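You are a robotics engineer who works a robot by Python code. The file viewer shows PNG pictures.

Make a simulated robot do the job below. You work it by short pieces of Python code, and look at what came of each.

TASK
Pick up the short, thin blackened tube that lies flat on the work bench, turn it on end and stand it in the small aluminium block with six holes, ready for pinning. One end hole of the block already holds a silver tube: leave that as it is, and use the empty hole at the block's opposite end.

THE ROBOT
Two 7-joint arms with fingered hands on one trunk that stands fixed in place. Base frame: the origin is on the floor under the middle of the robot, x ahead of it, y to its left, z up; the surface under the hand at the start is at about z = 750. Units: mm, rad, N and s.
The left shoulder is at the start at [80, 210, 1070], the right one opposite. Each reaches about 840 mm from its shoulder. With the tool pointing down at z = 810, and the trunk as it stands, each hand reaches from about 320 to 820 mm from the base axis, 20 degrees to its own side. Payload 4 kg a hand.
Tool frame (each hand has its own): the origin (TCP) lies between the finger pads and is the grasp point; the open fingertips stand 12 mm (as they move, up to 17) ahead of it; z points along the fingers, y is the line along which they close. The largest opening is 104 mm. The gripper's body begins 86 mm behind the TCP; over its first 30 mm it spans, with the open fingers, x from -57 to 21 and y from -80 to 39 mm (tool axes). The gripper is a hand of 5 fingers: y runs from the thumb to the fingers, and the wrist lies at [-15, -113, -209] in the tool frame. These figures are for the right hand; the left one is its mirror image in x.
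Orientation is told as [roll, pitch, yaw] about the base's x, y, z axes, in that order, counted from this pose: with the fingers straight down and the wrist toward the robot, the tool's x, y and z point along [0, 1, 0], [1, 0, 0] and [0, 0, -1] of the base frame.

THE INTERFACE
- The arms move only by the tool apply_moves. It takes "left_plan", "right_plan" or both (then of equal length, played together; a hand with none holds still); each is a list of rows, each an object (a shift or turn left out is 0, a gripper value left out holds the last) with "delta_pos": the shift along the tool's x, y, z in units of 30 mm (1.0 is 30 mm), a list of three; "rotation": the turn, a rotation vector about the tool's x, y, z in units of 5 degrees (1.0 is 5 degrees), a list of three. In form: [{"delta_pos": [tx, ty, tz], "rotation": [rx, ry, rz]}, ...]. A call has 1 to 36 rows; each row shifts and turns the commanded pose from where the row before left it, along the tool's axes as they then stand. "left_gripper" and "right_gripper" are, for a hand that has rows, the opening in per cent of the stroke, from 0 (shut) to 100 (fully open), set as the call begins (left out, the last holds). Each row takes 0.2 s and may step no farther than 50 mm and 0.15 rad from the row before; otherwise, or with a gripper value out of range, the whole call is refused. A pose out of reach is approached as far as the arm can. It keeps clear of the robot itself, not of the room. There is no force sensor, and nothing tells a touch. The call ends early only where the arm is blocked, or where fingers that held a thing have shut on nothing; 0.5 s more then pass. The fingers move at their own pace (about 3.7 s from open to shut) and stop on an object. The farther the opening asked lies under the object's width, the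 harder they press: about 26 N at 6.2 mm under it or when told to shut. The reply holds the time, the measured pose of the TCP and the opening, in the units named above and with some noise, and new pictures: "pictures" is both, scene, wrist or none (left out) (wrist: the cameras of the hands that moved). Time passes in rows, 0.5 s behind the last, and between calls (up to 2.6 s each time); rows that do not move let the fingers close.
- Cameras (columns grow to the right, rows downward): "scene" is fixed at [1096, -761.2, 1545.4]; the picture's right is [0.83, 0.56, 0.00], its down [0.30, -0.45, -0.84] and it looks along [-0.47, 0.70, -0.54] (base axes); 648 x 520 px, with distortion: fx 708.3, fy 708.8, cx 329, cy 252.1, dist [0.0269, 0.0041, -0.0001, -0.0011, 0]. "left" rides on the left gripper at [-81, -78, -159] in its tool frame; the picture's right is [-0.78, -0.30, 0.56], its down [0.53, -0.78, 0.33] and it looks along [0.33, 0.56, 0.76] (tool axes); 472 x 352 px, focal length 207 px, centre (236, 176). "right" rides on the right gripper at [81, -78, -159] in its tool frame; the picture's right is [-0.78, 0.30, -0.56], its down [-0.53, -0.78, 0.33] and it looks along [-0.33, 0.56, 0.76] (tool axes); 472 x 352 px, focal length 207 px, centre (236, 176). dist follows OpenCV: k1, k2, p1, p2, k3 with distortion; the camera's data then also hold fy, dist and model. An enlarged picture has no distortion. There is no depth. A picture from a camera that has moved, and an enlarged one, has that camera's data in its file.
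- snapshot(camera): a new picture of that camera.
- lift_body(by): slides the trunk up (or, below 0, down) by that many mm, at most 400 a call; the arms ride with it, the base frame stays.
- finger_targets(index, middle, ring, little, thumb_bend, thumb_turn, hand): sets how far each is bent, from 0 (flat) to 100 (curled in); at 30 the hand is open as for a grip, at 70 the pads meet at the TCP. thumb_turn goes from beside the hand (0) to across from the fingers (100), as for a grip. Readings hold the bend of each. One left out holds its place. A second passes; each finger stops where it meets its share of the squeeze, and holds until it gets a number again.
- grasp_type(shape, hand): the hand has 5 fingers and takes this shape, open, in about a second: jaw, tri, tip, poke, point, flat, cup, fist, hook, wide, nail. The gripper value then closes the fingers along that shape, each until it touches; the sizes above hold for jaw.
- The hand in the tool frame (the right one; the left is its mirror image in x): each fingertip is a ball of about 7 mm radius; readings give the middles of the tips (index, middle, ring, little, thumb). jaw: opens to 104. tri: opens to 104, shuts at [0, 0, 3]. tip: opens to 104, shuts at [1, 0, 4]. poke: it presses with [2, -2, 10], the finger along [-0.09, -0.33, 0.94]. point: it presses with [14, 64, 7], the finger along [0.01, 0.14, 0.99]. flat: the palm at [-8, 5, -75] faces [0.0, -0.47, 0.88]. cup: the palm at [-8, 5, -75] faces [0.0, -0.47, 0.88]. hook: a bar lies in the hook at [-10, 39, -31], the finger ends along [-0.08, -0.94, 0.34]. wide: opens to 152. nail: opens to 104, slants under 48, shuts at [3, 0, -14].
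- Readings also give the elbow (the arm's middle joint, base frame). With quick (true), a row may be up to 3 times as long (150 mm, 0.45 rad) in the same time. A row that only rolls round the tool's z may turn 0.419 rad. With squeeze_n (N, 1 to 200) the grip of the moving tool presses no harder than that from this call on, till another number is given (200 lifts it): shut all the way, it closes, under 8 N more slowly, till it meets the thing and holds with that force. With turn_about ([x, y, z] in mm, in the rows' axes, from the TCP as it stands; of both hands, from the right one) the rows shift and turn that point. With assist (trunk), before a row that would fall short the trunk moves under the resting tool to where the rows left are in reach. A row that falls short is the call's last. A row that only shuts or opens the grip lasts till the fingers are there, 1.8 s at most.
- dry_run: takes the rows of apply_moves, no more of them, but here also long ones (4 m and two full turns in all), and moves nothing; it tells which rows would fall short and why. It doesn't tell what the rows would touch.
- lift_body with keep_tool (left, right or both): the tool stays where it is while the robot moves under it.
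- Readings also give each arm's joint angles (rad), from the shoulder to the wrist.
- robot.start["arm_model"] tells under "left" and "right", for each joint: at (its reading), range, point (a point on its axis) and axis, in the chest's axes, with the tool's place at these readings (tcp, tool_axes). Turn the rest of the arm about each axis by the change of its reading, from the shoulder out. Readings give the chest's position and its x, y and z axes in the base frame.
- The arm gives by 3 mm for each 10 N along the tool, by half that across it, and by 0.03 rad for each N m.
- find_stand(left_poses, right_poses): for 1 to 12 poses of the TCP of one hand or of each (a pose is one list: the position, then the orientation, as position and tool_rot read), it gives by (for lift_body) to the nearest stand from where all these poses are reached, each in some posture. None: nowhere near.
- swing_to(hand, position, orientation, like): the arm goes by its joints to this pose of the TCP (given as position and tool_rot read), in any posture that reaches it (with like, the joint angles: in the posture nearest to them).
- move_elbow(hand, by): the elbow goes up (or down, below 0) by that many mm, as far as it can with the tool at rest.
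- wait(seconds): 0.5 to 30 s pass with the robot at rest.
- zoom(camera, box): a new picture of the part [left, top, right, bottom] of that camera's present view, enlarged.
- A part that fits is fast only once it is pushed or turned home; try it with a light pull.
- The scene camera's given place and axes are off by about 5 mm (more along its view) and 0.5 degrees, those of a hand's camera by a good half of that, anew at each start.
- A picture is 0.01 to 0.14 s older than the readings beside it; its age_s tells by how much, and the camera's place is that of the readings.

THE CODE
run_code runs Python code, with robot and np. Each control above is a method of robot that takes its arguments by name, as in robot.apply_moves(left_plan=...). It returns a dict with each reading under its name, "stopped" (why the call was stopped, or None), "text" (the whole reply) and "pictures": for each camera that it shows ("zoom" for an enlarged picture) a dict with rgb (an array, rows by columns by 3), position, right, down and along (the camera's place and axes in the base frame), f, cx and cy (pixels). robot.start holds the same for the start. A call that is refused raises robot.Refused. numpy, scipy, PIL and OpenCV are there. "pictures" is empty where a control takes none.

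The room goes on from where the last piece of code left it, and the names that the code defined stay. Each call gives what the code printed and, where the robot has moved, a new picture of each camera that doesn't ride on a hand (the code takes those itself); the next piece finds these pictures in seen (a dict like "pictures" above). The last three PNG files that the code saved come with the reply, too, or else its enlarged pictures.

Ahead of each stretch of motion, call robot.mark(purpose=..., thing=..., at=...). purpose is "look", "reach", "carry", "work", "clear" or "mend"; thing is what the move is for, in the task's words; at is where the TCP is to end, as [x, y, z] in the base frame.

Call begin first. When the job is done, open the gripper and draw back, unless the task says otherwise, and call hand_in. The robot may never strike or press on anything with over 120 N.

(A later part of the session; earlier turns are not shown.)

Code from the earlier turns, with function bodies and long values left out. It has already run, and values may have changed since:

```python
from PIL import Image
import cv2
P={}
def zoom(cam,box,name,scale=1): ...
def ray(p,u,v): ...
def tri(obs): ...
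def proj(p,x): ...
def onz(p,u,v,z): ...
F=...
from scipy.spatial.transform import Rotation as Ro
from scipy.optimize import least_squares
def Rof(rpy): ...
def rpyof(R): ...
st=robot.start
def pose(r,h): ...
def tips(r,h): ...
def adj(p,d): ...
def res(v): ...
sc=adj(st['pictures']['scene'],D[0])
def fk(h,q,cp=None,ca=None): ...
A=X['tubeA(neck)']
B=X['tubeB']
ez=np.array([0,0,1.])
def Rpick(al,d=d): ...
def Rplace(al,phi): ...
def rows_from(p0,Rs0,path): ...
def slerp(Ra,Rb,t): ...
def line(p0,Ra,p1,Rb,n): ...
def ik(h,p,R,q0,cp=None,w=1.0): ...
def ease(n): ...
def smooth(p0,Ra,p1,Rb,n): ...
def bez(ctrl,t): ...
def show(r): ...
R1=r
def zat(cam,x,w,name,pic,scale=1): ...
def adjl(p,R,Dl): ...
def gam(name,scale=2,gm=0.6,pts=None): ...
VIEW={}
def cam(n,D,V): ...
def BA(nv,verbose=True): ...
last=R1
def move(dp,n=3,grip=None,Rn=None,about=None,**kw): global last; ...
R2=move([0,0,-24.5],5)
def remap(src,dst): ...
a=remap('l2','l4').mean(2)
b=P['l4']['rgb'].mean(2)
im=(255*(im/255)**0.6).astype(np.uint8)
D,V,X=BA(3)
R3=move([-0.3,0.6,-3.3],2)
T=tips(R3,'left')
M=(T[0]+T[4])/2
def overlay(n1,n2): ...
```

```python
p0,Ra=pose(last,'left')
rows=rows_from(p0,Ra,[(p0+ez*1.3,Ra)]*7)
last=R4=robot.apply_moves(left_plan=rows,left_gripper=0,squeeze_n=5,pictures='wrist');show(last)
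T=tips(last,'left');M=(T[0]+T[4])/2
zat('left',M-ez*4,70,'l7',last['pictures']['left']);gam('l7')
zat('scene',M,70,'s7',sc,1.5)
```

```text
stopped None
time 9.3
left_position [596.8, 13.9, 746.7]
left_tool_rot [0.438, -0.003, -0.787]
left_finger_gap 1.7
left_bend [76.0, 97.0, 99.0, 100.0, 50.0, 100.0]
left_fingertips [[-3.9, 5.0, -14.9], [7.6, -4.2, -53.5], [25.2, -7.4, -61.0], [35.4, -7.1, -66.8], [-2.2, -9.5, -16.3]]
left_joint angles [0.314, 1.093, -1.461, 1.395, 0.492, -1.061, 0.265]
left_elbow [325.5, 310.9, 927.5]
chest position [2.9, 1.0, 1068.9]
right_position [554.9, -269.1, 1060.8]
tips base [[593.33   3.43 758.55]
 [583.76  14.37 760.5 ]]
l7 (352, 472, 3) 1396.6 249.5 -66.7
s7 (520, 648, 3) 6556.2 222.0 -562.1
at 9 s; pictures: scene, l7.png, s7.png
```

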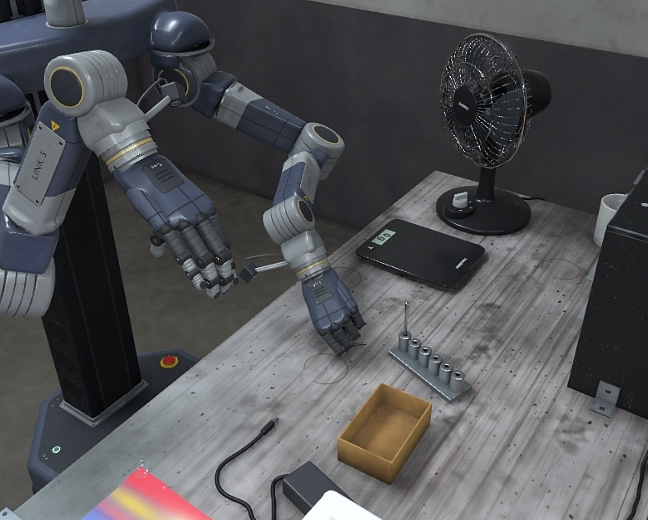

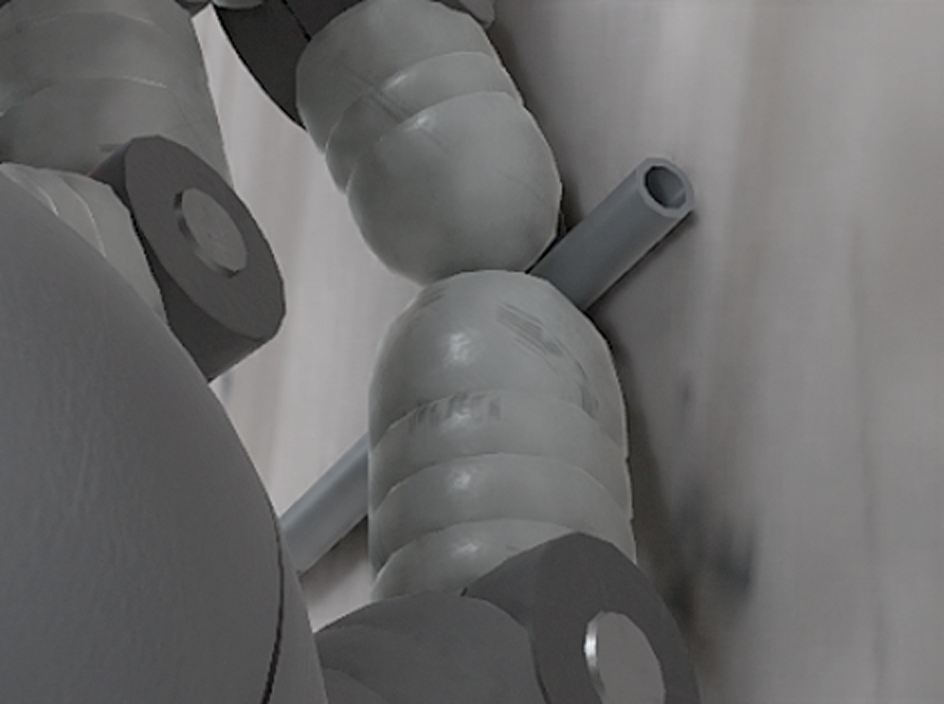

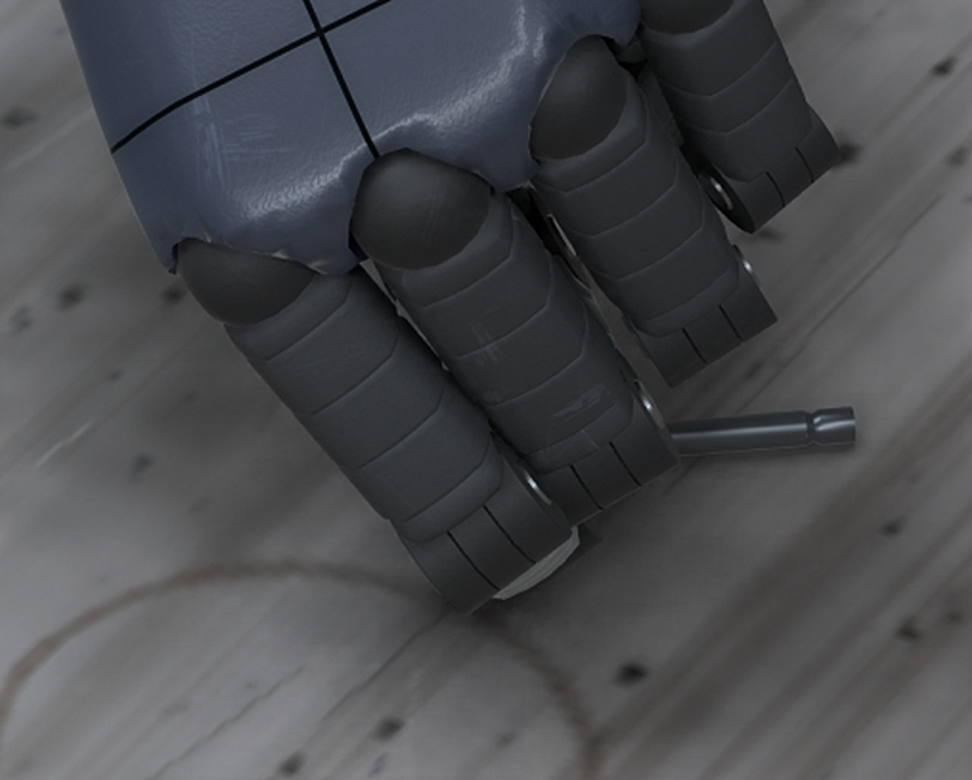

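```python
H=X['h6'].copy();H[2]=788.8
robot.mark(purpose='carry',thing='blackened tube',at=(H+ez*22).tolist())
p0,Ra=pose(last,'left')
rows=rows_from(p0,Ra,[(p0+ez*h,Ra) for h in(4,10,18,26,34)])
last=R5=robot.apply_moves(left_plan=rows,pictures='wrist');show(last)
T=tips(last,'left');M=(T[0]+T[4])/2
zat('left',M-ez*4,70,'l8',last['pictures']['left']);gam('l8')
zat('scene',M,70,'s8',sc,1.5)
```

```text
stopped None
time 10.7
left_position [595.6, 17.1, 778.4]
left_tool_rot [0.437, 0.001, -0.789]
left_finger_gap 0.6
left_bend [76.0, 97.0, 99.0, 100.0, 50.0, 100.0]
left_fingertips [[-3.8, 6.3, -14.4], [7.9, -2.6, -54.5], [24.5, -5.9, -61.3], [35.6, -7.5, -66.7], [-2.2, -8.6, -15.0]]
left_joint angles [0.321, 1.154, -1.435, 1.442, 0.555, -1.126, 0.253]
left_elbow [334.7, 315.6, 946.1]
chest position [3.3, 0.0, 1069.8]
right_position [555.0, -269.0, 1060.8]
tips base [[593.28   5.9  789.83]
 [583.63  17.32 791.07]]
l8 (352, 472, 3) 1396.6 242.7 -66.7
s8 (520, 648, 3) 6556.2 212.8 -423.5
at 11 s; pictures: scene, l8.png, s8.png
```

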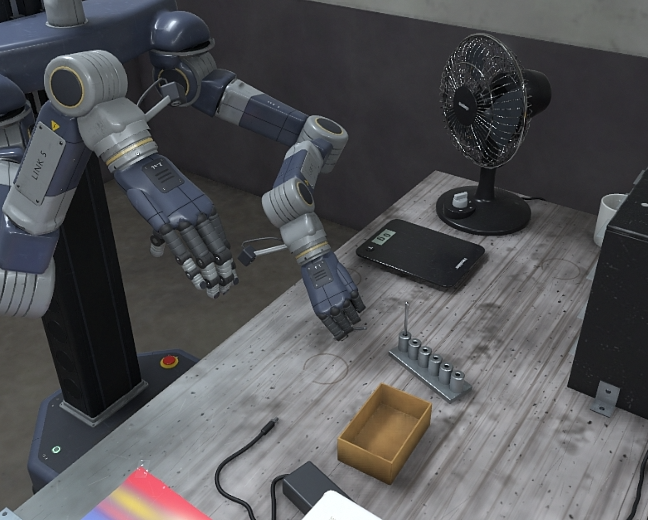

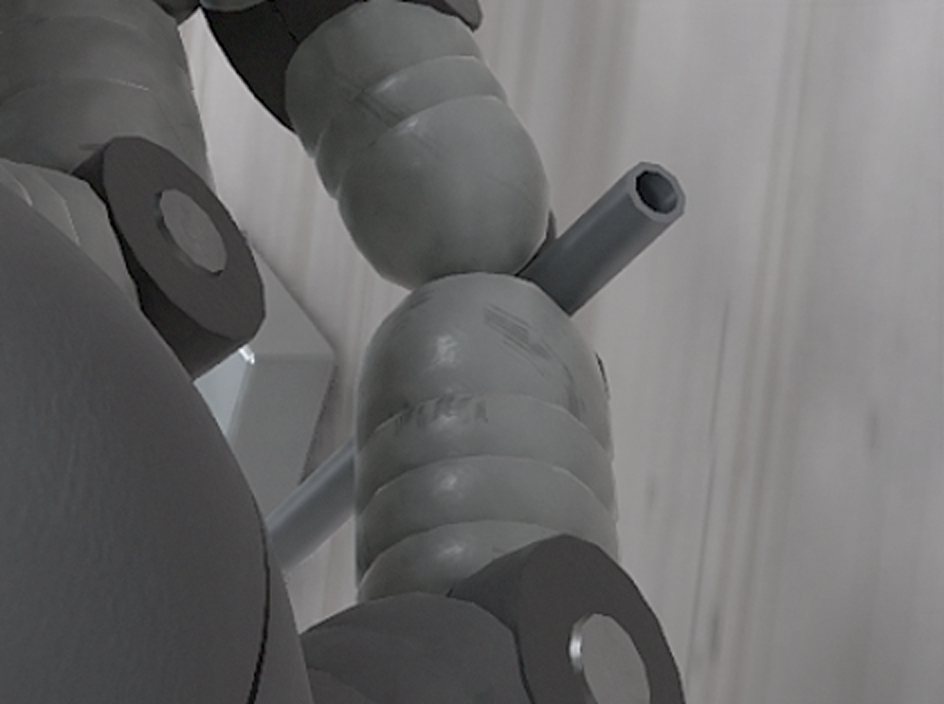

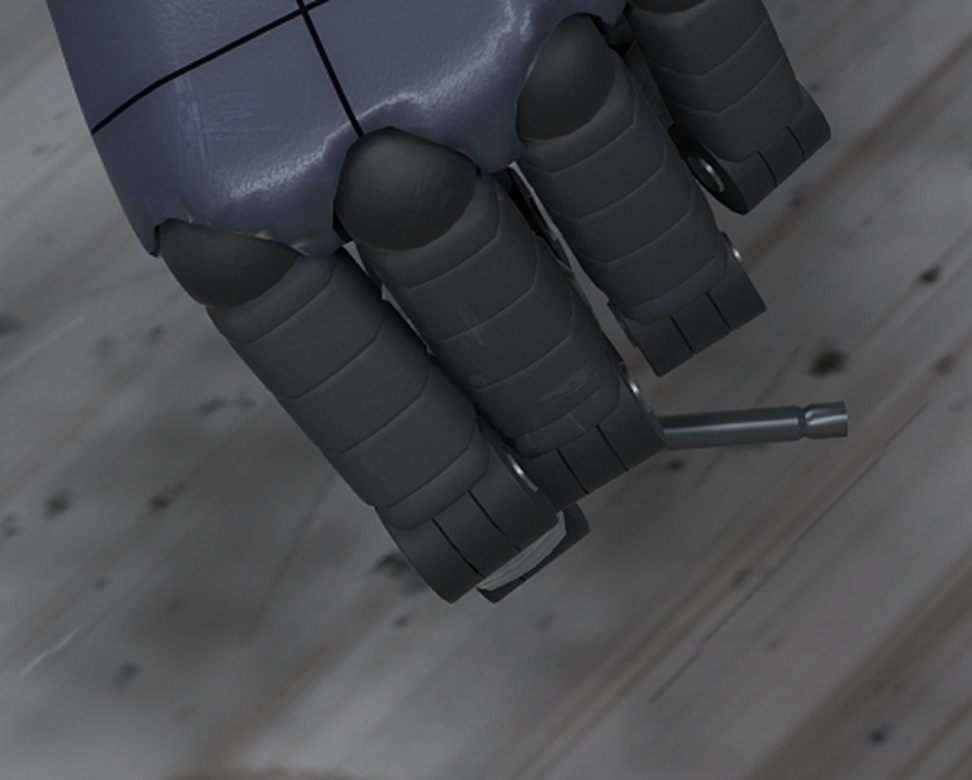

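```python
def camc(n,r):
    c={'s':0,'l':1,'r':2}[n[0]]
    R=pose(r,'left')[1] if c==1 else np.eye(3)
    return adj(P[n],np.r_[R@D[c,:3],R@D[c,3:]])
L=np.linalg.norm(X['tubeA(neck)']-X['tubeB'])
def fit_tube(r,obsB,obsA,obsL,init):
    def f(v):
        b,a=v[:3],v[3:];e=[(np.linalg.norm(a-b)-L)*3]
        for x,obs in((b,obsB),(a,obsA)):
            for n,u,w in obs:
                p=camc(n,r);e+=list((proj(p,x)-[u,w])*((x-p['position'])@p['along'])/p['f'])
        for n,u,w in obsL:
            o,dd=ray(camc(n,r),u,w);nn=np.cross(dd,a-b);e.append((b-o)@nn/np.linalg.norm(nn))
        return np.array(e)
    s=least_squares(f,np.r_[init[0],init[1]]);print('res',s.fun);return s.x[:3],s.x[3:]
b,a=fit_tube(R5,[('l8',657/2,190/2)],[('s8',846/1.5,419/1.5)],[('l8',280/2,545/2),('l8',350/2,483/2),('s8',668/1.5,432/1.5)],(B+ez*32,A+ez*32))
p0,Ra=pose(R5,'left');bt=Ra.T@(b-p0);at=Ra.T@(a-p0);ut=(at-bt)/L
print(L,b,a,bt,at,ut)
def seg(a,b,r,n=6): return [np.r_[np.array(a)+(np.array(b)-np.array(a))*t,r] for t in np.linspace(0,1,n)]
HM=seg((-2,-9,-15),(-2,-31,-24),9)+seg((-2,-31,-24),(-5,-45,-58),13)+seg((-5,-42,-62),(0,-35,-95),22)+seg((-4,6,-14),(-4,21,-19),8)+seg((-4,21,-19),(-6,36,-33),9)+seg((-6,36,-33),(-12,24,-70),10)
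for x in(10,28,46): HM+=seg((x,24,-27),(x,26,-68),11)+seg((x,24,-27),(x,-2,-35),10)
for x in(-6,15,38): HM+=seg((x,20,-68),(x,-42,-115),21)
HM+=seg((15,-66,-146),(15,-95,-185),47)+seg((15,-113,-209),(15,-113,-209),62,1)+seg((-81,-78,-159),(-81,-78,-159),28,1)
HM=np.array(HM)
sv=X['silvertop'];h1=H+(X['h2']-X['h6'])*1.25
def dseg(pts,a,b):
    t=np.clip((pts-a)@(b-a)/((b-a)@(b-a)),0,1);return np.linalg.norm(pts-a-t[:,None]*(b-a),axis=1)
def clear(p,R,tube=True):
    m=np.vstack([HM]+([np.array(seg(bt,at,2.3))] if tube else []));pts=p+m[:,:3]@R.T
    ds=dseg(pts,sv,np.r_[sv[:2],760])-4-m[:,3]
    dp=dseg(pts,H-ez*8,h1-ez*8)-13-m[:,3]
    return round(ds.min(),1),int(ds.argmin()),round(dp[:len(HM)].min(),1),round((pts[:,2]-m[:,3]).min(),1)
def Rupright(phi,ut):
    R=Rplace(25,phi);u=R@ut;ax=np.cross(u,-ez)
    return Ro.from_rotvec(ax/np.linalg.norm(ax)*np.arcsin(np.linalg.norm(ax))).as_matrix()@R
for phi in(-55,-60,-65,-70,-75):
    Rl=Rupright(phi,ut);pl=H-ez*22-Rl@at
    q,e=ik('left',pl,Rl,np.array([0,1.1,-0.6,0.6,0.7,-0.5,1.0]))
    print(phi,pl,clear(pl,Rl),q,round(e,1),fk('left',q)[2][5])
```

```text
res [-0.02  0.08 -0.05  0.07  0.11 -0.1   0.12 -0.18]
60.39631189925644 [576.93   1.74 782.25] [622.93  40.86 781.7 ] [-20.18  -2.26 -13.68] [34.14  2.39 12.3 ] [0.9  0.08 0.43]
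-55 [804.32  14.89 802.98] (np.float64(-11.9), 90, np.float64(2.2), np.float64(760.4)) [-0.05  0.97 -0.43  0.59  0.35 -0.35  1.35] 0.0 [604.53 113.11 888.29]
-60 [804.07  14.69 802.98] (np.float64(-3.0), 90, np.float64(4.7), np.float64(760.4)) [-0.    1.01 -0.55  0.53  0.76 -0.33  1.03] 0.0 [613.59 129.94 888.29]
-65 [803.8   14.51 802.98] (np.float64(6.8), 90, np.float64(7.1), np.float64(760.4)) [-0.02  1.05 -0.45  0.45  1.07 -0.38  0.6 ] 0.0 [624.08 145.92 888.29]
-70 [803.52  14.36 802.98] (np.float64(17.1), 90, np.float64(9.3), np.float64(760.4)) [-0.04  1.1  -0.26  0.32  1.22 -0.47  0.25] 0.0 [635.93 160.93 888.3 ]
-75 [803.23  14.23 802.98] (np.float64(27.5), 90, np.float64(9.4), np.float64(760.4)) [-0.06  1.22 -0.06  0.09  1.29 -0.56 -0.07] 0.1 [649.   174.84 888.31]
at 11 s; pictures: none, as the robot has not moved
```

```python
HM[HM[:,3]==47,3]=38;HM[HM[:,3]==62,3]=52
phi=-68
Rl=Rupright(phi,ut);pl=H+ez*11-Rl@at
print(clear(pl-ez*33,Rl))
p0,Ra=pose(last,'left')
ctrl=[p0,p0+[0,-5,130],np.array([700,-15,965.]),pl+[0,-3,110],pl]
n=28
path=[(bez(ctrl,t),slerp(Ra,Rl,np.clip(t/0.93,0,1))) for t in ease(n)]
q=np.array(last['left_joint angles'])
for p,R in path:
    q,e=ik('left',p,R,q);print(p,[float(x) for x in clear(p,R)],q,round(e,1))
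rows=rows_from(p0,Ra,path)
print(max(np.linalg.norm(x['delta_pos'])*30 for x in rows),max(np.radians(np.linalg.norm(x['rotation'])*5) for x in rows))
print(robot.dry_run(left_plan=rows_from(p0,Ra,path+[(pl-ez*35,Rl)]))['text'])
```

```text
(np.float64(22.0), 90, np.float64(8.4), np.float64(760.4))
[595.61  17.02 780.34] [48.3, 60.0, 53.6, 781.1] [ 0.32  1.16 -1.43  1.43  0.57 -1.12  0.25] 0.0
[595.73  16.78 785.89] [47.5, 60.0, 56.1, 786.1] [ 0.33  1.16 -1.41  1.44  0.58 -1.13  0.25] 0.0
[596.23  16.33 794.58] [46.1, 60.0, 60.4, 793.9] [ 0.33  1.17 -1.39  1.45  0.6  -1.14  0.26] 0.0
[597.45  15.64 805.85] [43.9, 60.0, 66.5, 803.9] [ 0.34  1.18 -1.36  1.45  0.62 -1.15  0.28] 0.0
[599.8   14.65 819.09] [40.9, 60.0, 74.1, 815.5] [ 0.34  1.19 -1.33  1.46  0.65 -1.16  0.3 ] 0.0
[603.64  13.36 833.64] [39.5, 60.0, 82.8, 828.2] [ 0.34  1.2  -1.28  1.45  0.68 -1.16  0.32] 0.0
[609.29  11.8  848.86] [40.5, 60.0, 92.2, 841.2] [ 0.34  1.21 -1.24  1.44  0.72 -1.17  0.35] 0.0
[616.95  10.04 864.09] [43.7, 60.0, 101.6, 854.0] [ 0.34  1.22 -1.19  1.41  0.75 -1.17  0.38] 0.0
[626.68   8.2  878.74] [40.7, 103.0, 110.6, 866.1] [ 0.33  1.23 -1.14  1.38  0.78 -1.16  0.41] 0.0
[638.44   6.39 892.26] [38.3, 103.0, 118.9, 876.8] [ 0.31  1.24 -1.1   1.33  0.81 -1.14  0.45] 0.0
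[652.     4.77 904.14] [38.7, 103.0, 125.9, 885.9] [ 0.3   1.25 -1.05  1.28  0.83 -1.12  0.48] 0.0
[667.04   3.47 913.99] [42.0, 103.0, 130.8, 892.9] [ 0.28  1.25 -1.01  1.22  0.86 -1.09  0.52] 0.0
[683.13   2.6  921.47] [47.4, 103.0, 133.3, 897.7] [ 0.26  1.26 -0.97  1.15  0.88 -1.05  0.55] 0.0
[699.76   2.22 926.37] [54.2, 103.0, 133.2, 899.9] [ 0.24  1.26 -0.93  1.08  0.89 -1.    0.59] 0.0
[716.38   2.38 928.56] [61.8, 103.0, 130.6, 899.7] [ 0.22  1.25 -0.89  1.01  0.91 -0.95  0.62] 0.0
[732.45   3.03 928.03] [69.6, 103.0, 125.4, 897.0] [ 0.2   1.25 -0.86  0.94  0.93 -0.9   0.66] 0.0
[747.47   4.11 924.87] [72.7, 71.0, 118.0, 891.9] [ 0.18  1.24 -0.82  0.88  0.95 -0.84  0.69] 0.0
[761.     5.5  919.29] [72.3, 71.0, 108.5, 884.7] [ 0.16  1.23 -0.79  0.81  0.96 -0.78  0.71] 0.0
[772.71   7.07 911.6 ] [72.1, 71.0, 97.5, 875.7] [ 0.14  1.21 -0.76  0.75  0.98 -0.72  0.74] 0.0
[782.41   8.68 902.21] [71.0, 12.0, 85.4, 865.3] [ 0.13  1.19 -0.74  0.7   1.   -0.67  0.76] 0.0
[790.03  10.19 891.63] [63.5, 12.0, 72.8, 854.0] [ 0.11  1.17 -0.71  0.66  1.03 -0.61  0.78] 0.0
[795.64  11.52 880.42] [55.2, 89.0, 60.2, 842.1] [ 0.1   1.15 -0.69  0.62  1.05 -0.56  0.79] 0.0
[799.47  12.58 869.22] [46.2, 89.0, 48.2, 827.8] [ 0.08  1.13 -0.66  0.59  1.07 -0.51  0.8 ] 0.0
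[801.8   13.37 858.69] [41.4, 89.0, 38.3, 816.1] [ 0.07  1.12 -0.65  0.56  1.11 -0.48  0.77] 0.0
[803.01  13.9  849.5 ] [38.4, 90.0, 31.2, 806.9] [ 0.06  1.11 -0.63  0.53  1.14 -0.47  0.72] 0.0
[803.5   14.21 842.28] [34.5, 90.0, 26.1, 799.7] [ 0.05  1.11 -0.62  0.51  1.17 -0.45  0.67] 0.0
[803.63  14.37 837.62] [32.2, 90.0, 22.9, 795.0] [ 0.05  1.11 -0.61  0.49  1.19 -0.45  0.65] 0.0
[803.64  14.42 835.98] [31.4, 90.0, 21.9, 793.4] [ 0.05  1.11 -0.61  0.49  1.19 -0.44  0.64] 0.0
18.106542175401685 0.11007776940512617
every row is in reach
left fingertips at the last pose, as now bent (base frame): [[807.0, 25.0, 809.0], [783.0, 60.0, 816.0], [774.0, 72.0, 804.0], [769.0, 80.0, 797.0], [792.0, 21.0, 809.0]]
at 11 s; pictures: scene
```

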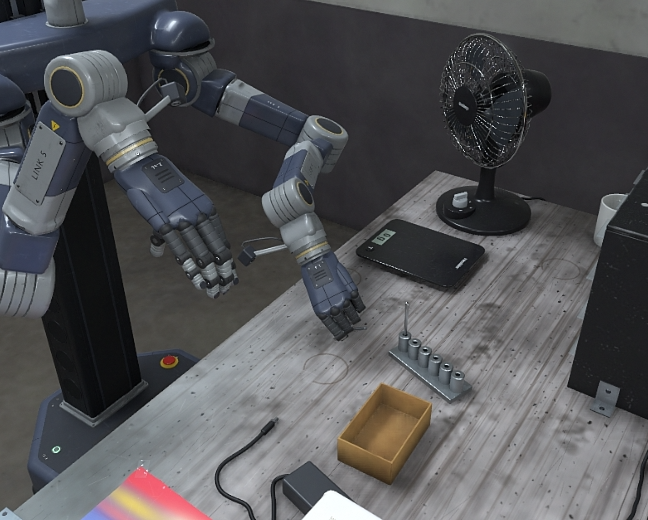

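```python
ctrl=[p0,p0+[0,-5,125],np.array([700,-15,940.]),pl+[0,-3,90],pl]
path=[(bez(ctrl,t),slerp(Ra,Rl,np.clip(t/0.96,0,1))) for t in ease(26)]
mc=min(clear(p,R)[0] for p,R in path);print(mc);assert mc>25
last=R6=robot.apply_moves(left_plan=rows_from(p0,Ra,path),pictures='wrist');show(last);print(pl,rpyof(Rl))
rp=robot.snapshot(camera='right')['pictures']['right']
zat('left',H+ez*35,90,'l9',last['pictures']['left']);gam('l9')
zat('scene',H+ez*35,90,'s9',sc);gam('s9',1.5,0.8)
zat('right',H+ez*35,66,'r9',rp);gam('r9',2,0.7)
```

```text
31.2
stopped None
time 16.8
left_position [804.6, 12.6, 834.6]
left_tool_rot [-1.123, 0.077, 0.387]
left_finger_gap 0.0
left_bend [76.0, 97.0, 99.0, 100.0, 50.0, 100.0]
left_fingertips [[-3.5, 4.3, -14.0], [7.6, -4.5, -53.2], [25.0, -6.6, -60.5], [35.6, -7.5, -66.7], [-1.8, -7.8, -16.5]]
left_joint angles [0.049, 1.096, -0.614, 0.513, 1.148, -0.443, 0.682]
left_elbow [340.8, 234.8, 918.8]
chest position [3.8, 0.0, 1069.4]
right_position [555.1, -269.0, 1060.7]
tips base [[805.04  24.77 843.46]
 [792.7   22.97 843.94]]
[803.64  14.42 835.98] [-1.12  0.08  0.38]
l9 (352, 472, 3) 1086.2 272.7 -52.1
s9 (520, 648, 3) 5107.3 -627.2 -495.1
r9 (352, 472, 3) 1481.2 1251.5 1009.2
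at 17 s; pictures: scene, l9.png, s9.png, r9.png
```

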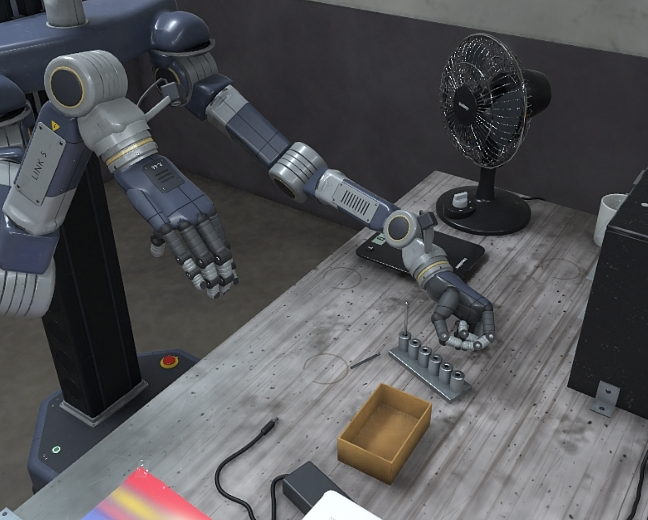

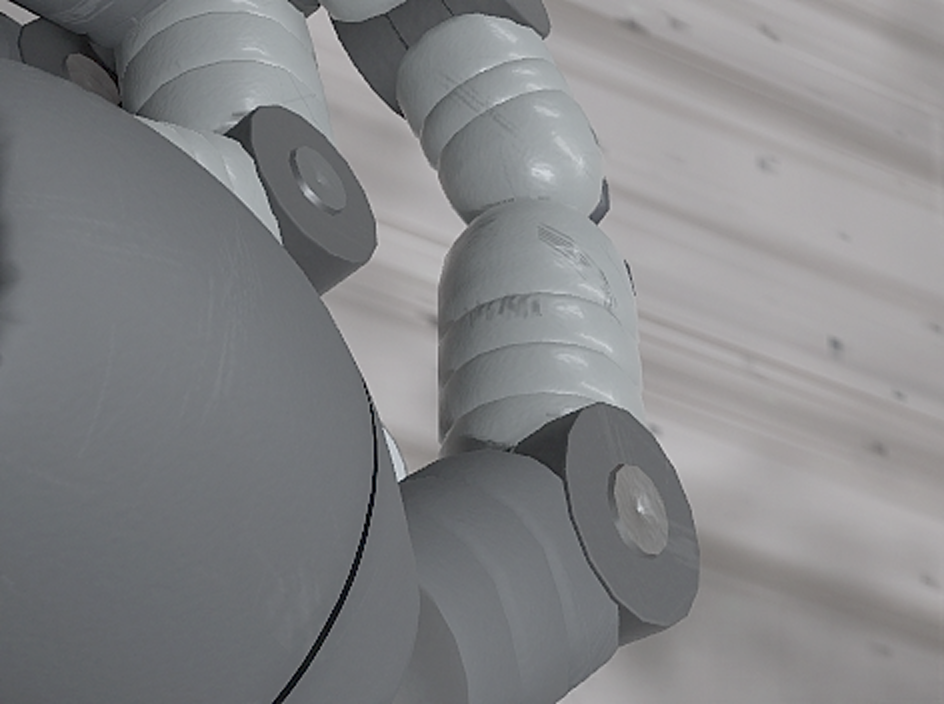

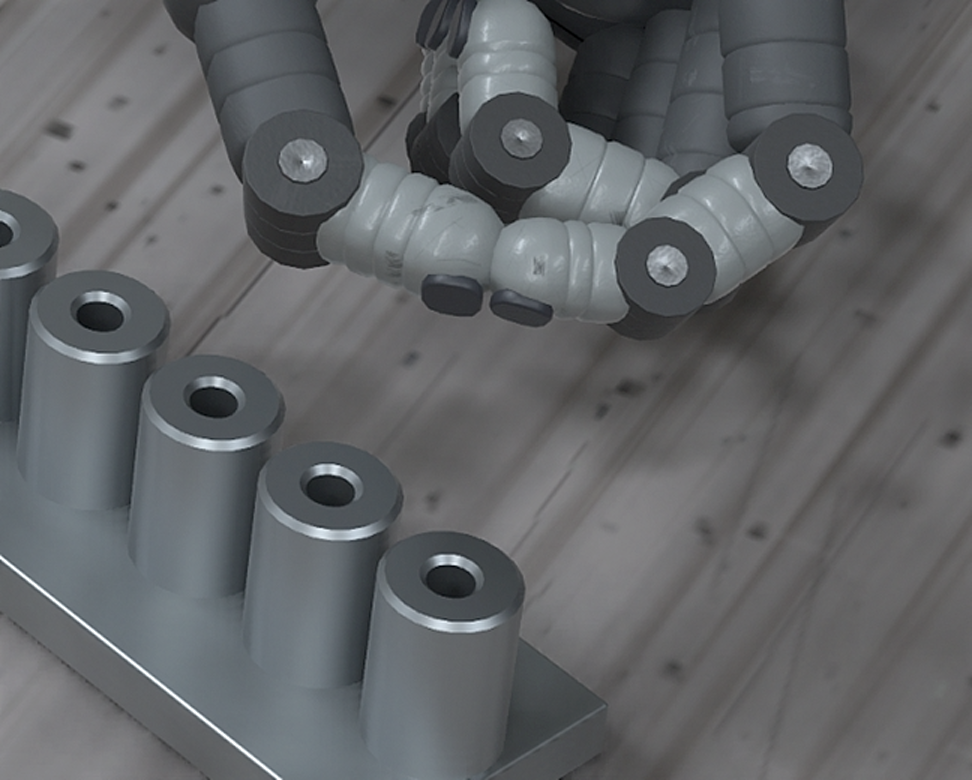

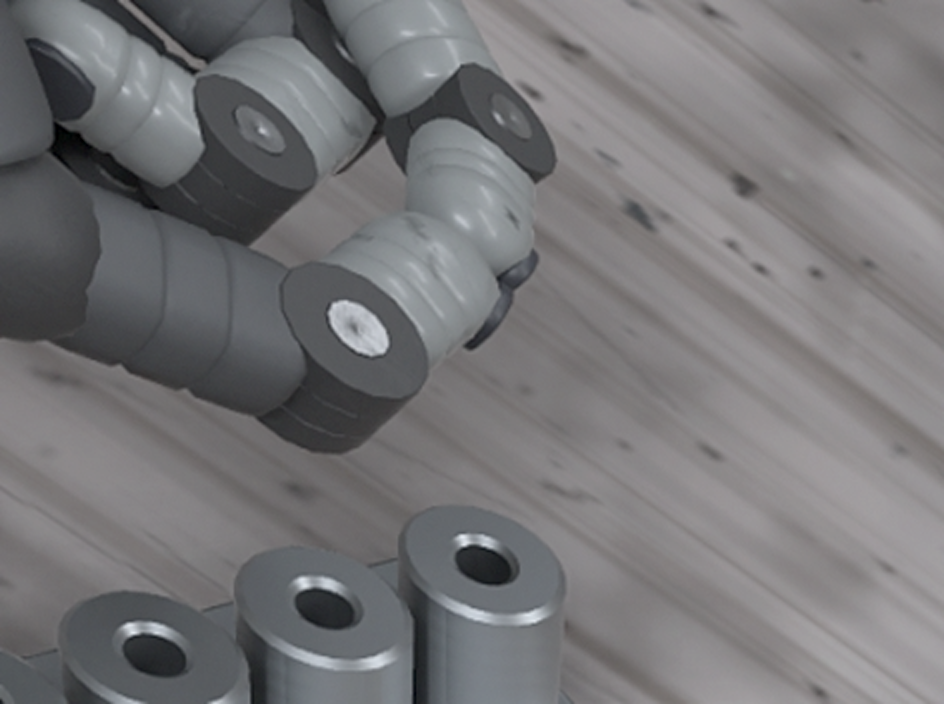

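```python
T=tips(last,'left');M=(T[0]+T[4])/2
sc=adj(st['pictures']['scene'],D[0])
zat('scene',M,42,'s10',sc);gam('s10',1.5,0.7)
zoom('scene',[335,336,395,384],'s11');gam('s11',1.5,0.8)
c=onz(sc,365,360,750.5);print(c)
zat('right',c,50,'r11',rp);gam('r11',2,0.8)
```

```text
s10 (520, 648, 3) 10849.3 -1696.5 -1146.0
s11 (520, 648, 3) 7660.9 -65.5 -905.6
[644.8    1.17 750.5 ]
r11 (352, 472, 3) 1955.2 2039.0 567.8
at 17 s; pictures: s10.png, s11.png, r11.png
```

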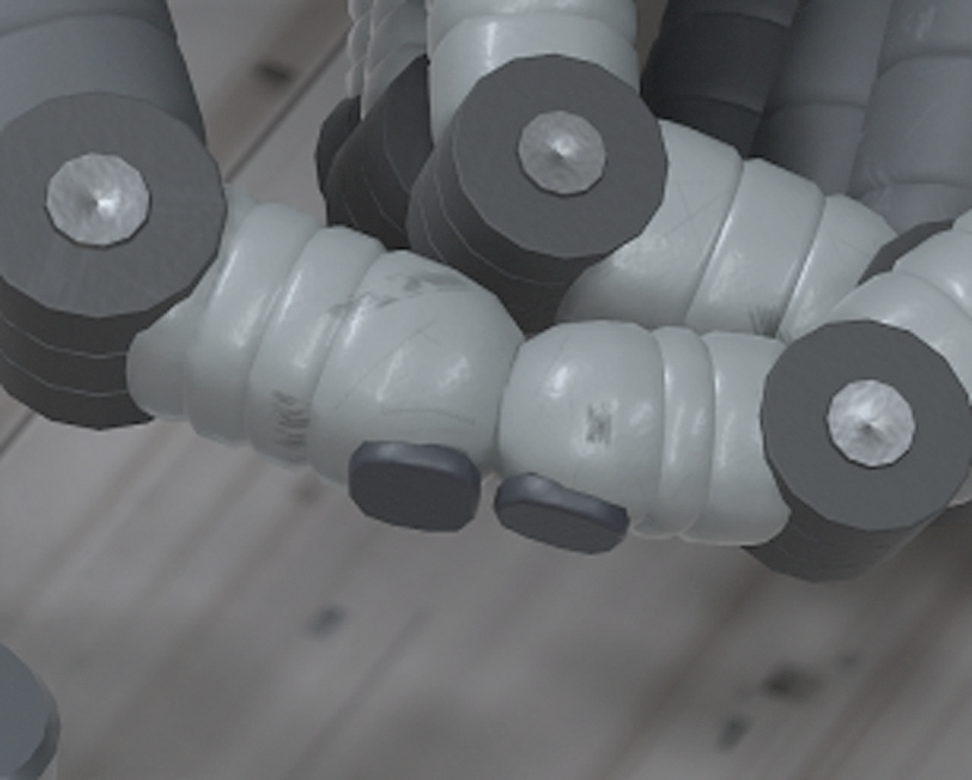

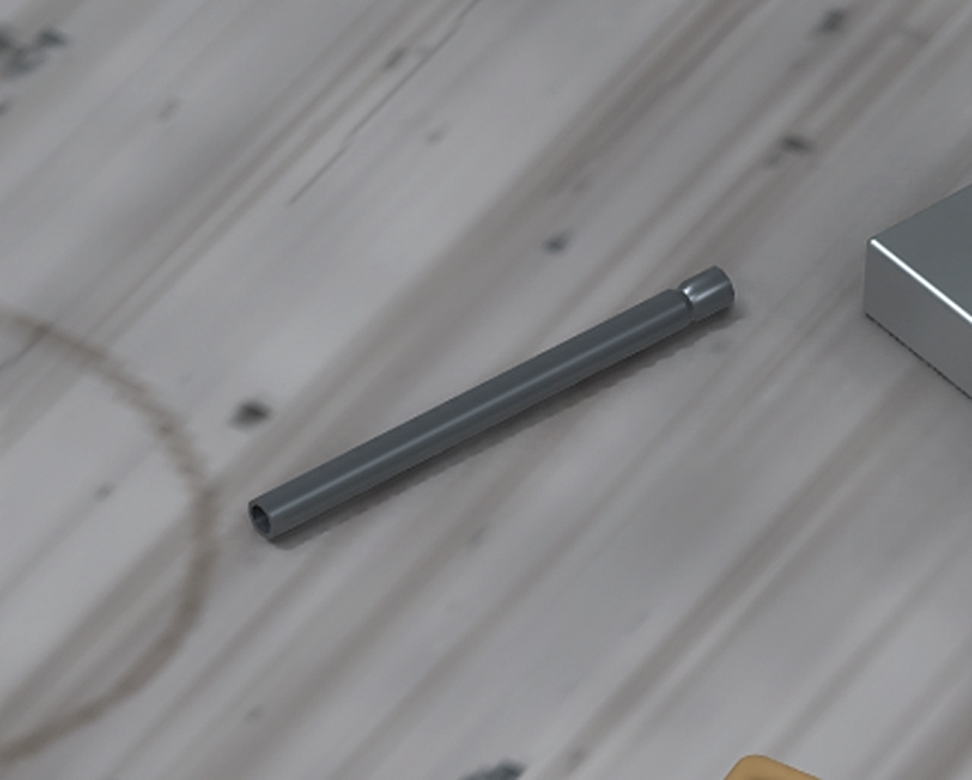

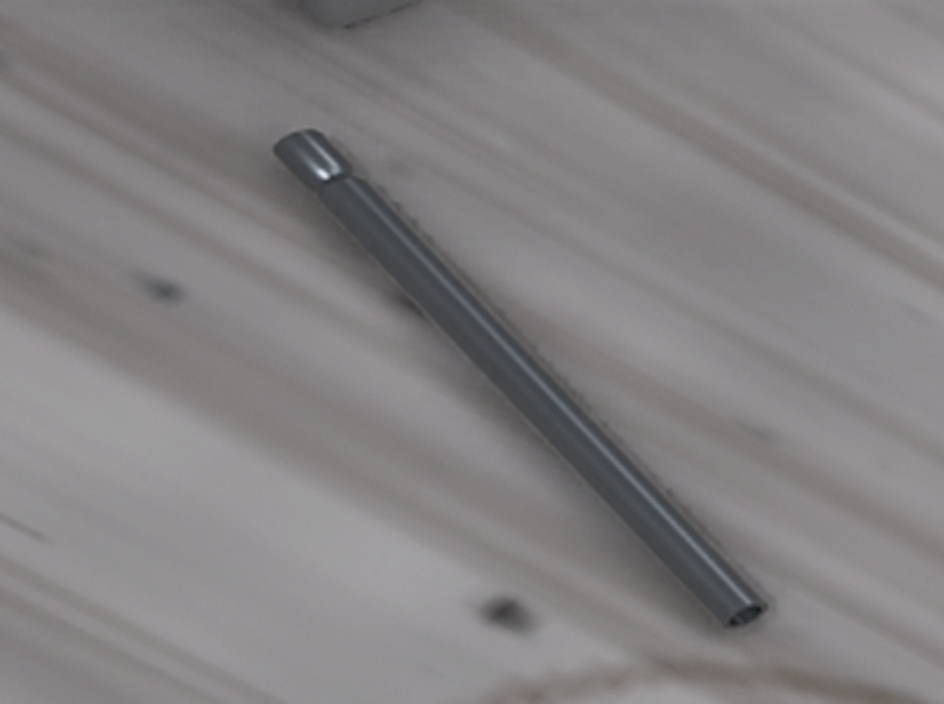

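```python
zat('right',M,30,'r10',rp);gam('r10',2,0.7)
zat('left',M,40,'l10',last['pictures']['left']);gam('l10',2,0.7)
zoom('scene',[365,292,505,405],'s_blk2');overlay('s_blk','s_blk2')
```

```text
r10 (352, 472, 3) 3258.7 2533.1 2158.4
l10 (352, 472, 3) 2430.2 271.2 -234.7
s_blk2 (520, 648, 3) 3263.5 -164.1 -183.5
at 17 s; pictures: l10.png, s_blk2.png, ov.png
```

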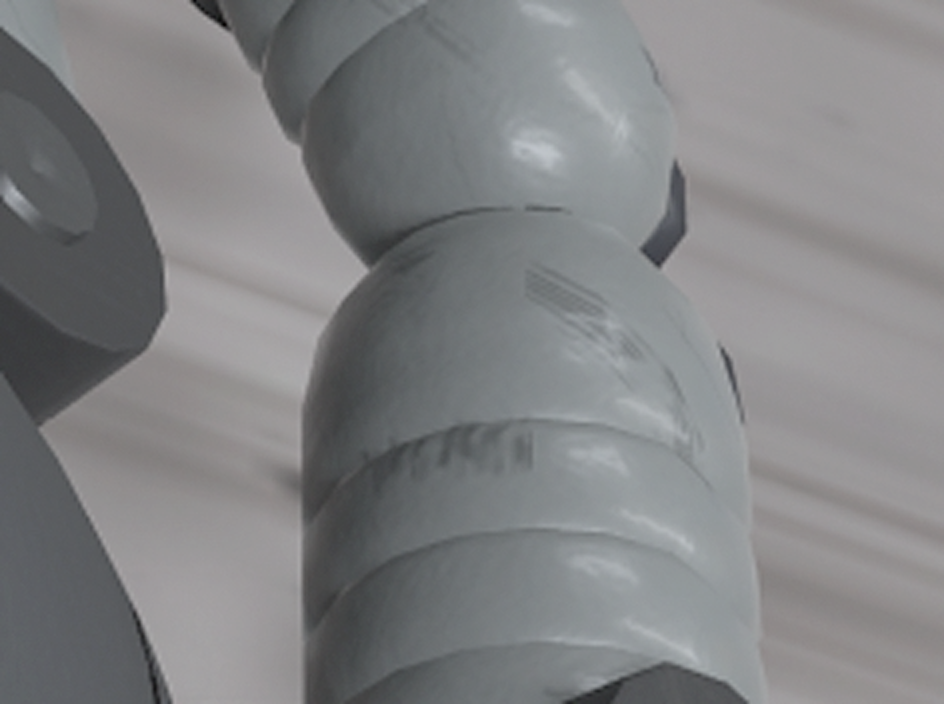

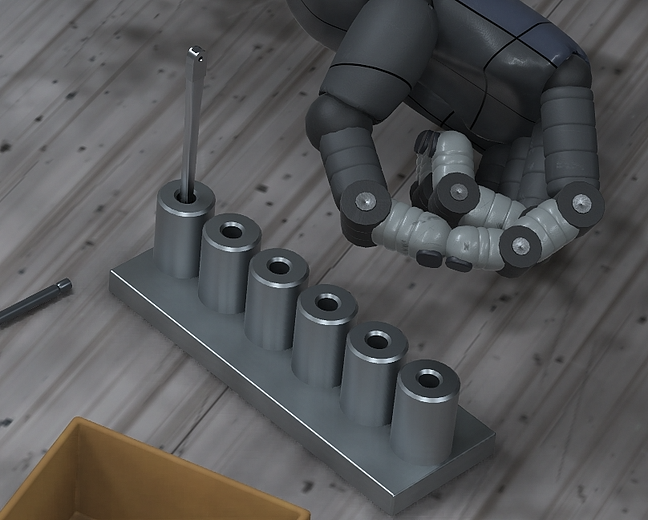

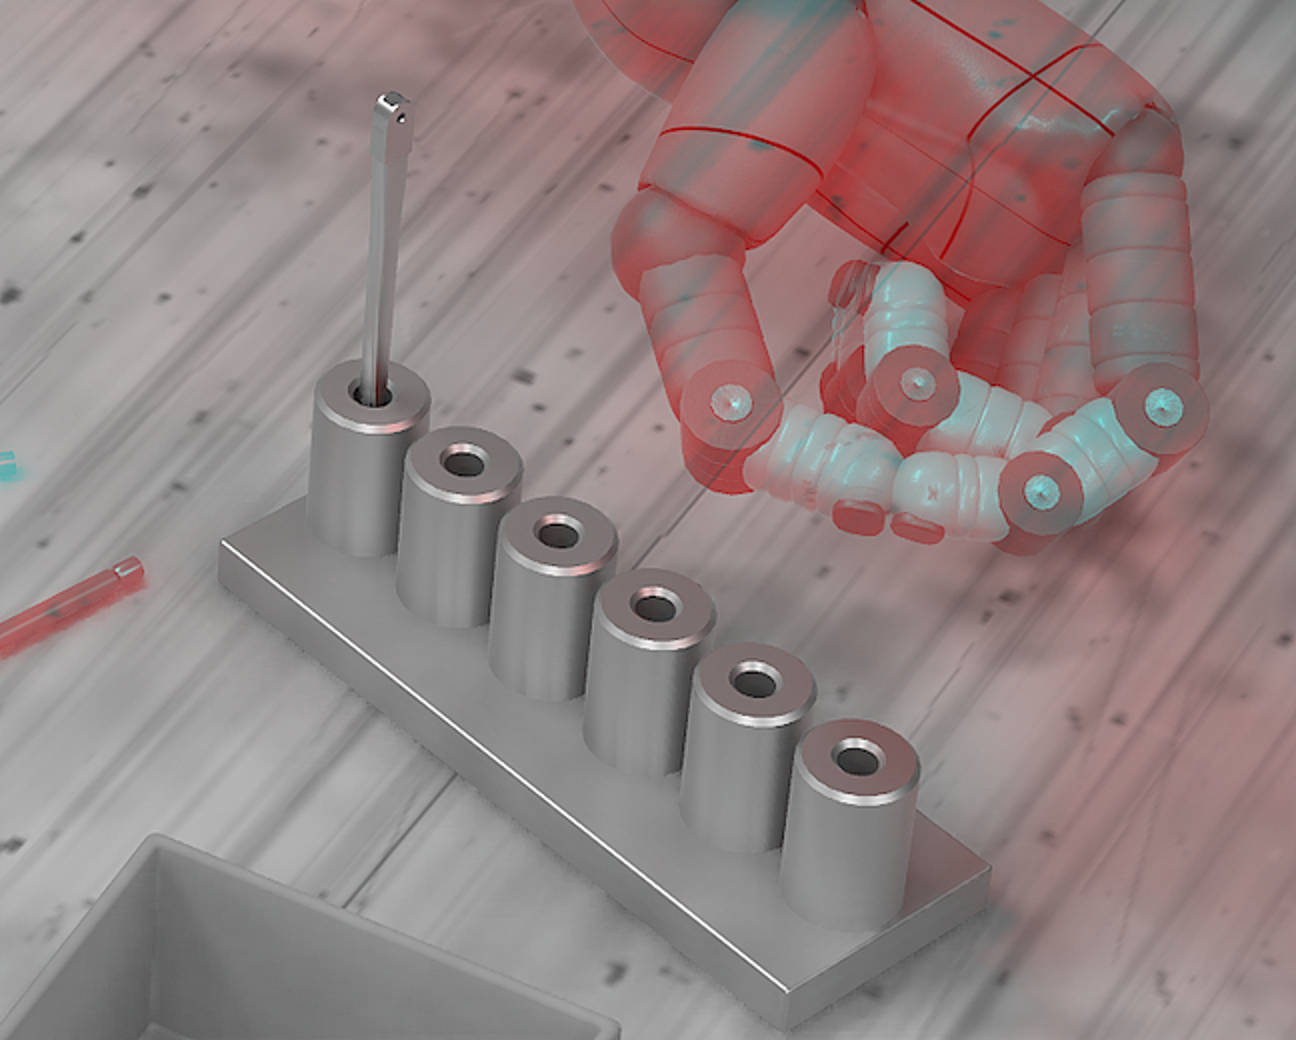

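```python
def tric(obs,r): return tri([(camc(n,r),u,v) for n,u,v in obs])
B,eb=tric([('s11',260/1.5,519/1.5),('r11',745/2,614/2)],last);A,ea=tric([('s11',724/1.5,285/1.5),('r11',296/2,141/2)],last)
print(B,eb,A,ea,np.linalg.norm(A-B),np.degrees(np.arctan2(*(A-B)[[1,0]])))
print('spot',tric([('s11',251/1.5,413/1.5),('r11',505/2,612/2)],last),X['spot'])
print('h6',tric([('s9',451.5/1.5,576/1.5),('r9',486/2,559/2)],last),X['h6'])
p6,Rr6=pose(R6,'left')
for nme,o in {'thumbIP':[('s9',302/1.5,160/1.5),('r9',358/2,327/2),('l9',640/2,510/2)],'idxDIP':[('s9',667/1.5,265/1.5),('r9',510/2,115/2)],'midDIP':[('s9',521/1.5,138/1.5),('r9',258/2,130/2),('l9',320/2,178/2)]}.items():
    x,e=tric(o,R6);print(nme,Rr6.T@(x-p6),e)
zoom('scene',[380,200,520,400],'s12');zat('right',p6+Rr6@[10,-30,-70],130,'r12',rp)
for n,s_ in(('s12',1.6),('r12',2)):
    q=camc(n,R6);pts=[]
    for m in HM[::2]:
        x=p6+Rr6@m[:3];uv=proj(q,x);pts.append((uv[0],uv[1],m[3]*q['f']/((x-q['position'])@q['along']),(255,255,0)))
    gam(n,s_,0.7,pts)
gam('r10',2,0.7)
```

```text
[635.64 -27.68 749.76] [0.22, 0.22] [655.97  29.44 749.52] [0.44, 0.44] 60.628591649161336 70.41384856124795
spot (array([624.97, -12.78, 747.57]), [0.21, 0.21]) [625.37 -13.16 748.34]
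h6 (array([801.75,  17.9 , 788.39]), [0.56, 0.56]) [801.91  17.64 789.12]
thumbIP [ -7.29 -29.95 -21.16] [0.63, 0.3, 0.46]
idxDIP [ -9.1   21.79 -15.33] [0.53, 0.53]
midDIP [  2.45   0.19 -35.57] [0.78, 0.37, 0.44]
s12 (520, 648, 3) 1843.4 9.4 135.4
r12 (352, 472, 3) 751.6 856.4 638.7
at 17 s; pictures: s12.png, r12.png, r10.png
```

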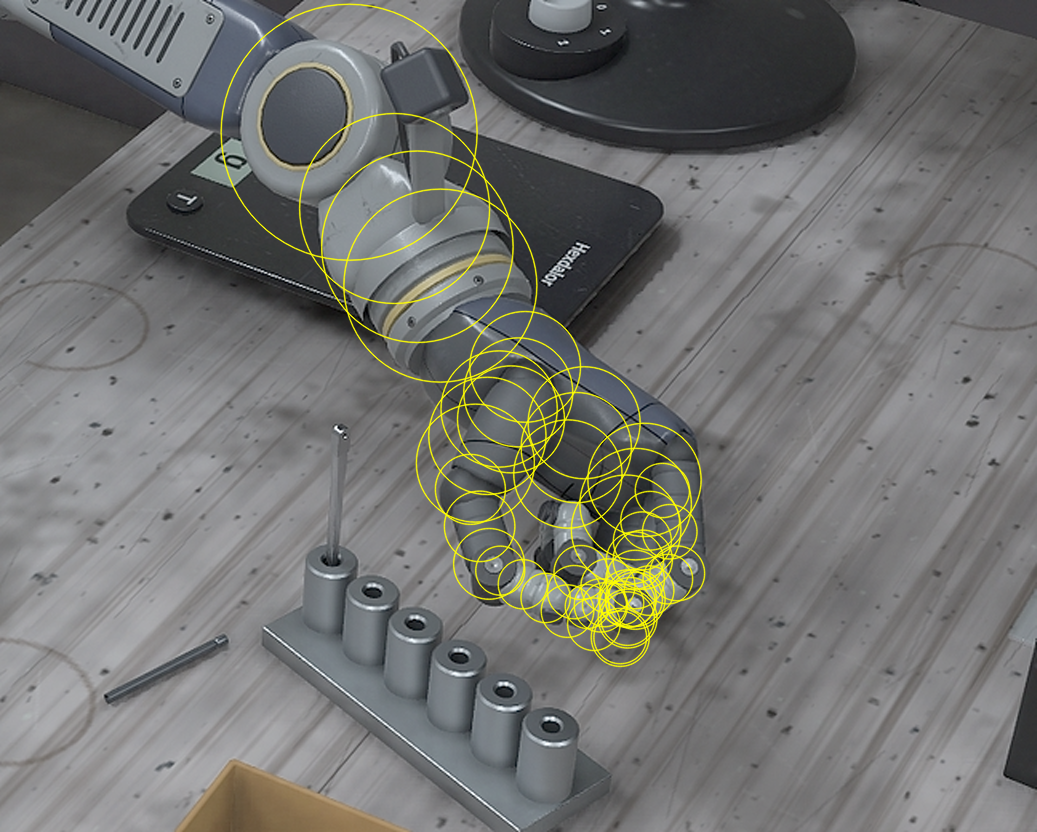

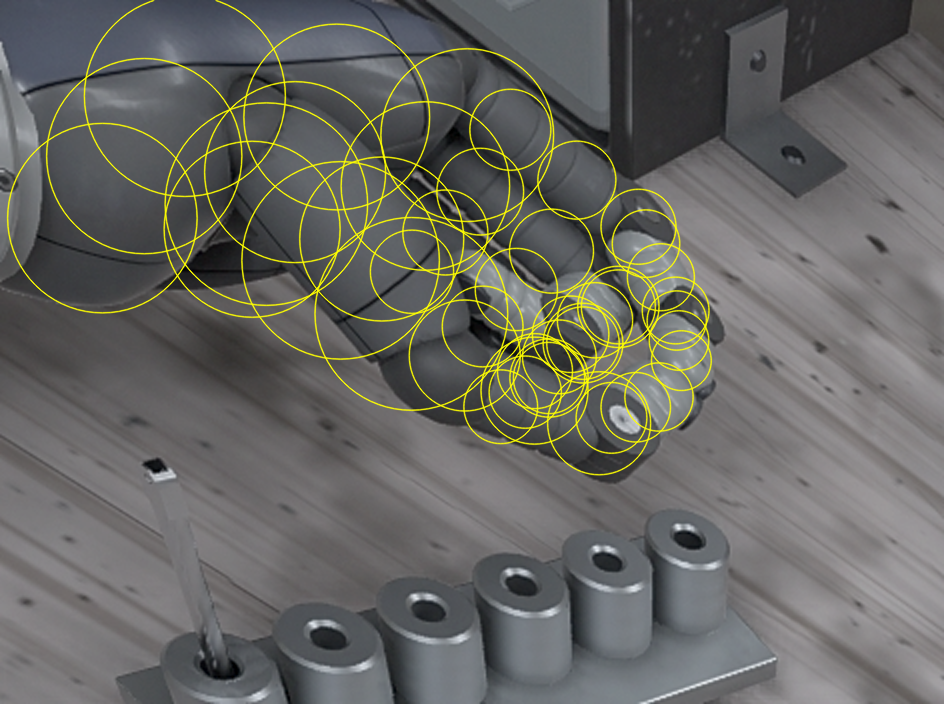

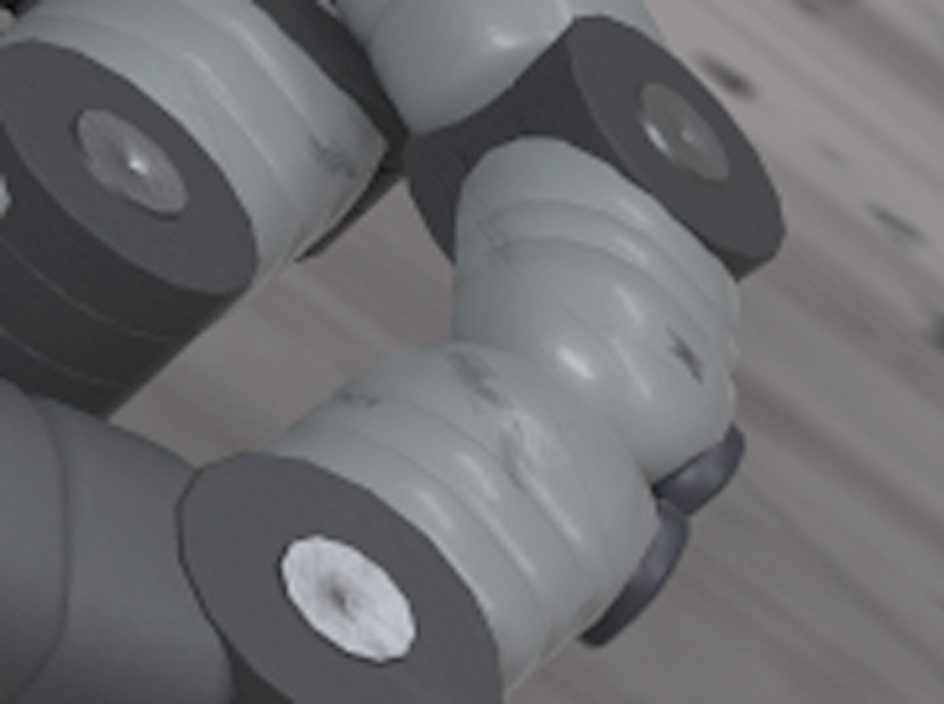

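```python
def tt(o):
    x,e=tric(o,R6);return Rr6.T@(x-p6),e
i0=tt([('s10',867/1.5,425/1.5),('r10',678/2,138/2)]);i1=tt([('s10',820/1.5,476/1.5),('r10',516/2,250/2)])
t0=tt([('s10',99/1.5,205/1.5),('r9',355/2,331/2)]);t1=tt([('s10',99/1.5,319/1.5),('r9',298/2,385/2)])
for a_,b_ in((i0,i1),(t0,t1)):
    v=b_[0]-a_[0];print(a_,b_,v/np.linalg.norm(v),np.linalg.norm(v))
# nail upper edges
print('idx nail upper side front',tt([('s10',525/1.5,482/1.5),('r10',672/2,487/2)]))
print('idx nail upper side back',tt([('s10',622/1.5,512/1.5),('r10',738/2,432/2)]))
print('th nail upper side front',tt([('s10',455/1.5,453/1.5),('r10',670/2,520/2)]))
print('th nail upper side back',tt([('s10',362/1.5,450/1.5),('r10',612/2,610/2)]))
for n in('s10','r10'):
    q=camc(n,R6);o=proj(q,p6+Rr6@[-3,0,-7]);print(n,o*(1.5 if n[0]=='s' else 2),[(proj(q,p6+Rr6@(np.array([-3,0,-7])+e))-o)*(1.5 if n[0]=='s' else 2) for e in np.eye(3)])
    print([proj(q,t)*(1.5 if n[0]=='s' else 2) for t in tips(R6,'left')[[0,4]]])
```

```text
(array([ -8.57,  21.62, -15.24]), [0.58, 0.58]) (array([  5.47,  20.34, -17.23]), [0.79, 0.79]) [ 0.99 -0.09 -0.14] 14.236347858798544
(array([ -6.3 , -29.38, -21.13]), [0.54, 0.54]) (array([  9.5 , -27.27, -20.52]), [0.3, 0.3]) [0.99 0.13 0.04] 15.953108942065526
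idx nail upper side front (array([-3.89,  0.59, -8.3 ]), [0.88, 0.88])
idx nail upper side back (array([-5.55,  6.86, -6.72]), [0.97, 0.97])
th nail upper side front (array([-5.91, -4.33, -8.4 ]), [0.93, 0.93])
th nail upper side back (array([ -2.45, -10.16,  -8.69]), [1.13, 1.13])
s10 [502.55 513.53] [array([-2.11,  5.99]), array([15.23,  3.04]), array([-2.01, 13.84])]
[array([582.96, 426.96]), array([400.91, 366.47])]
r10 [677.05 502.23] [array([-9.07,  8.47]), array([  3.87, -10.18]), array([16.65, 13.06])]
[array([580.57, 361.28]), array([472.27, 466.68])]
at 17 s; pictures: none, as the robot has not moved
```

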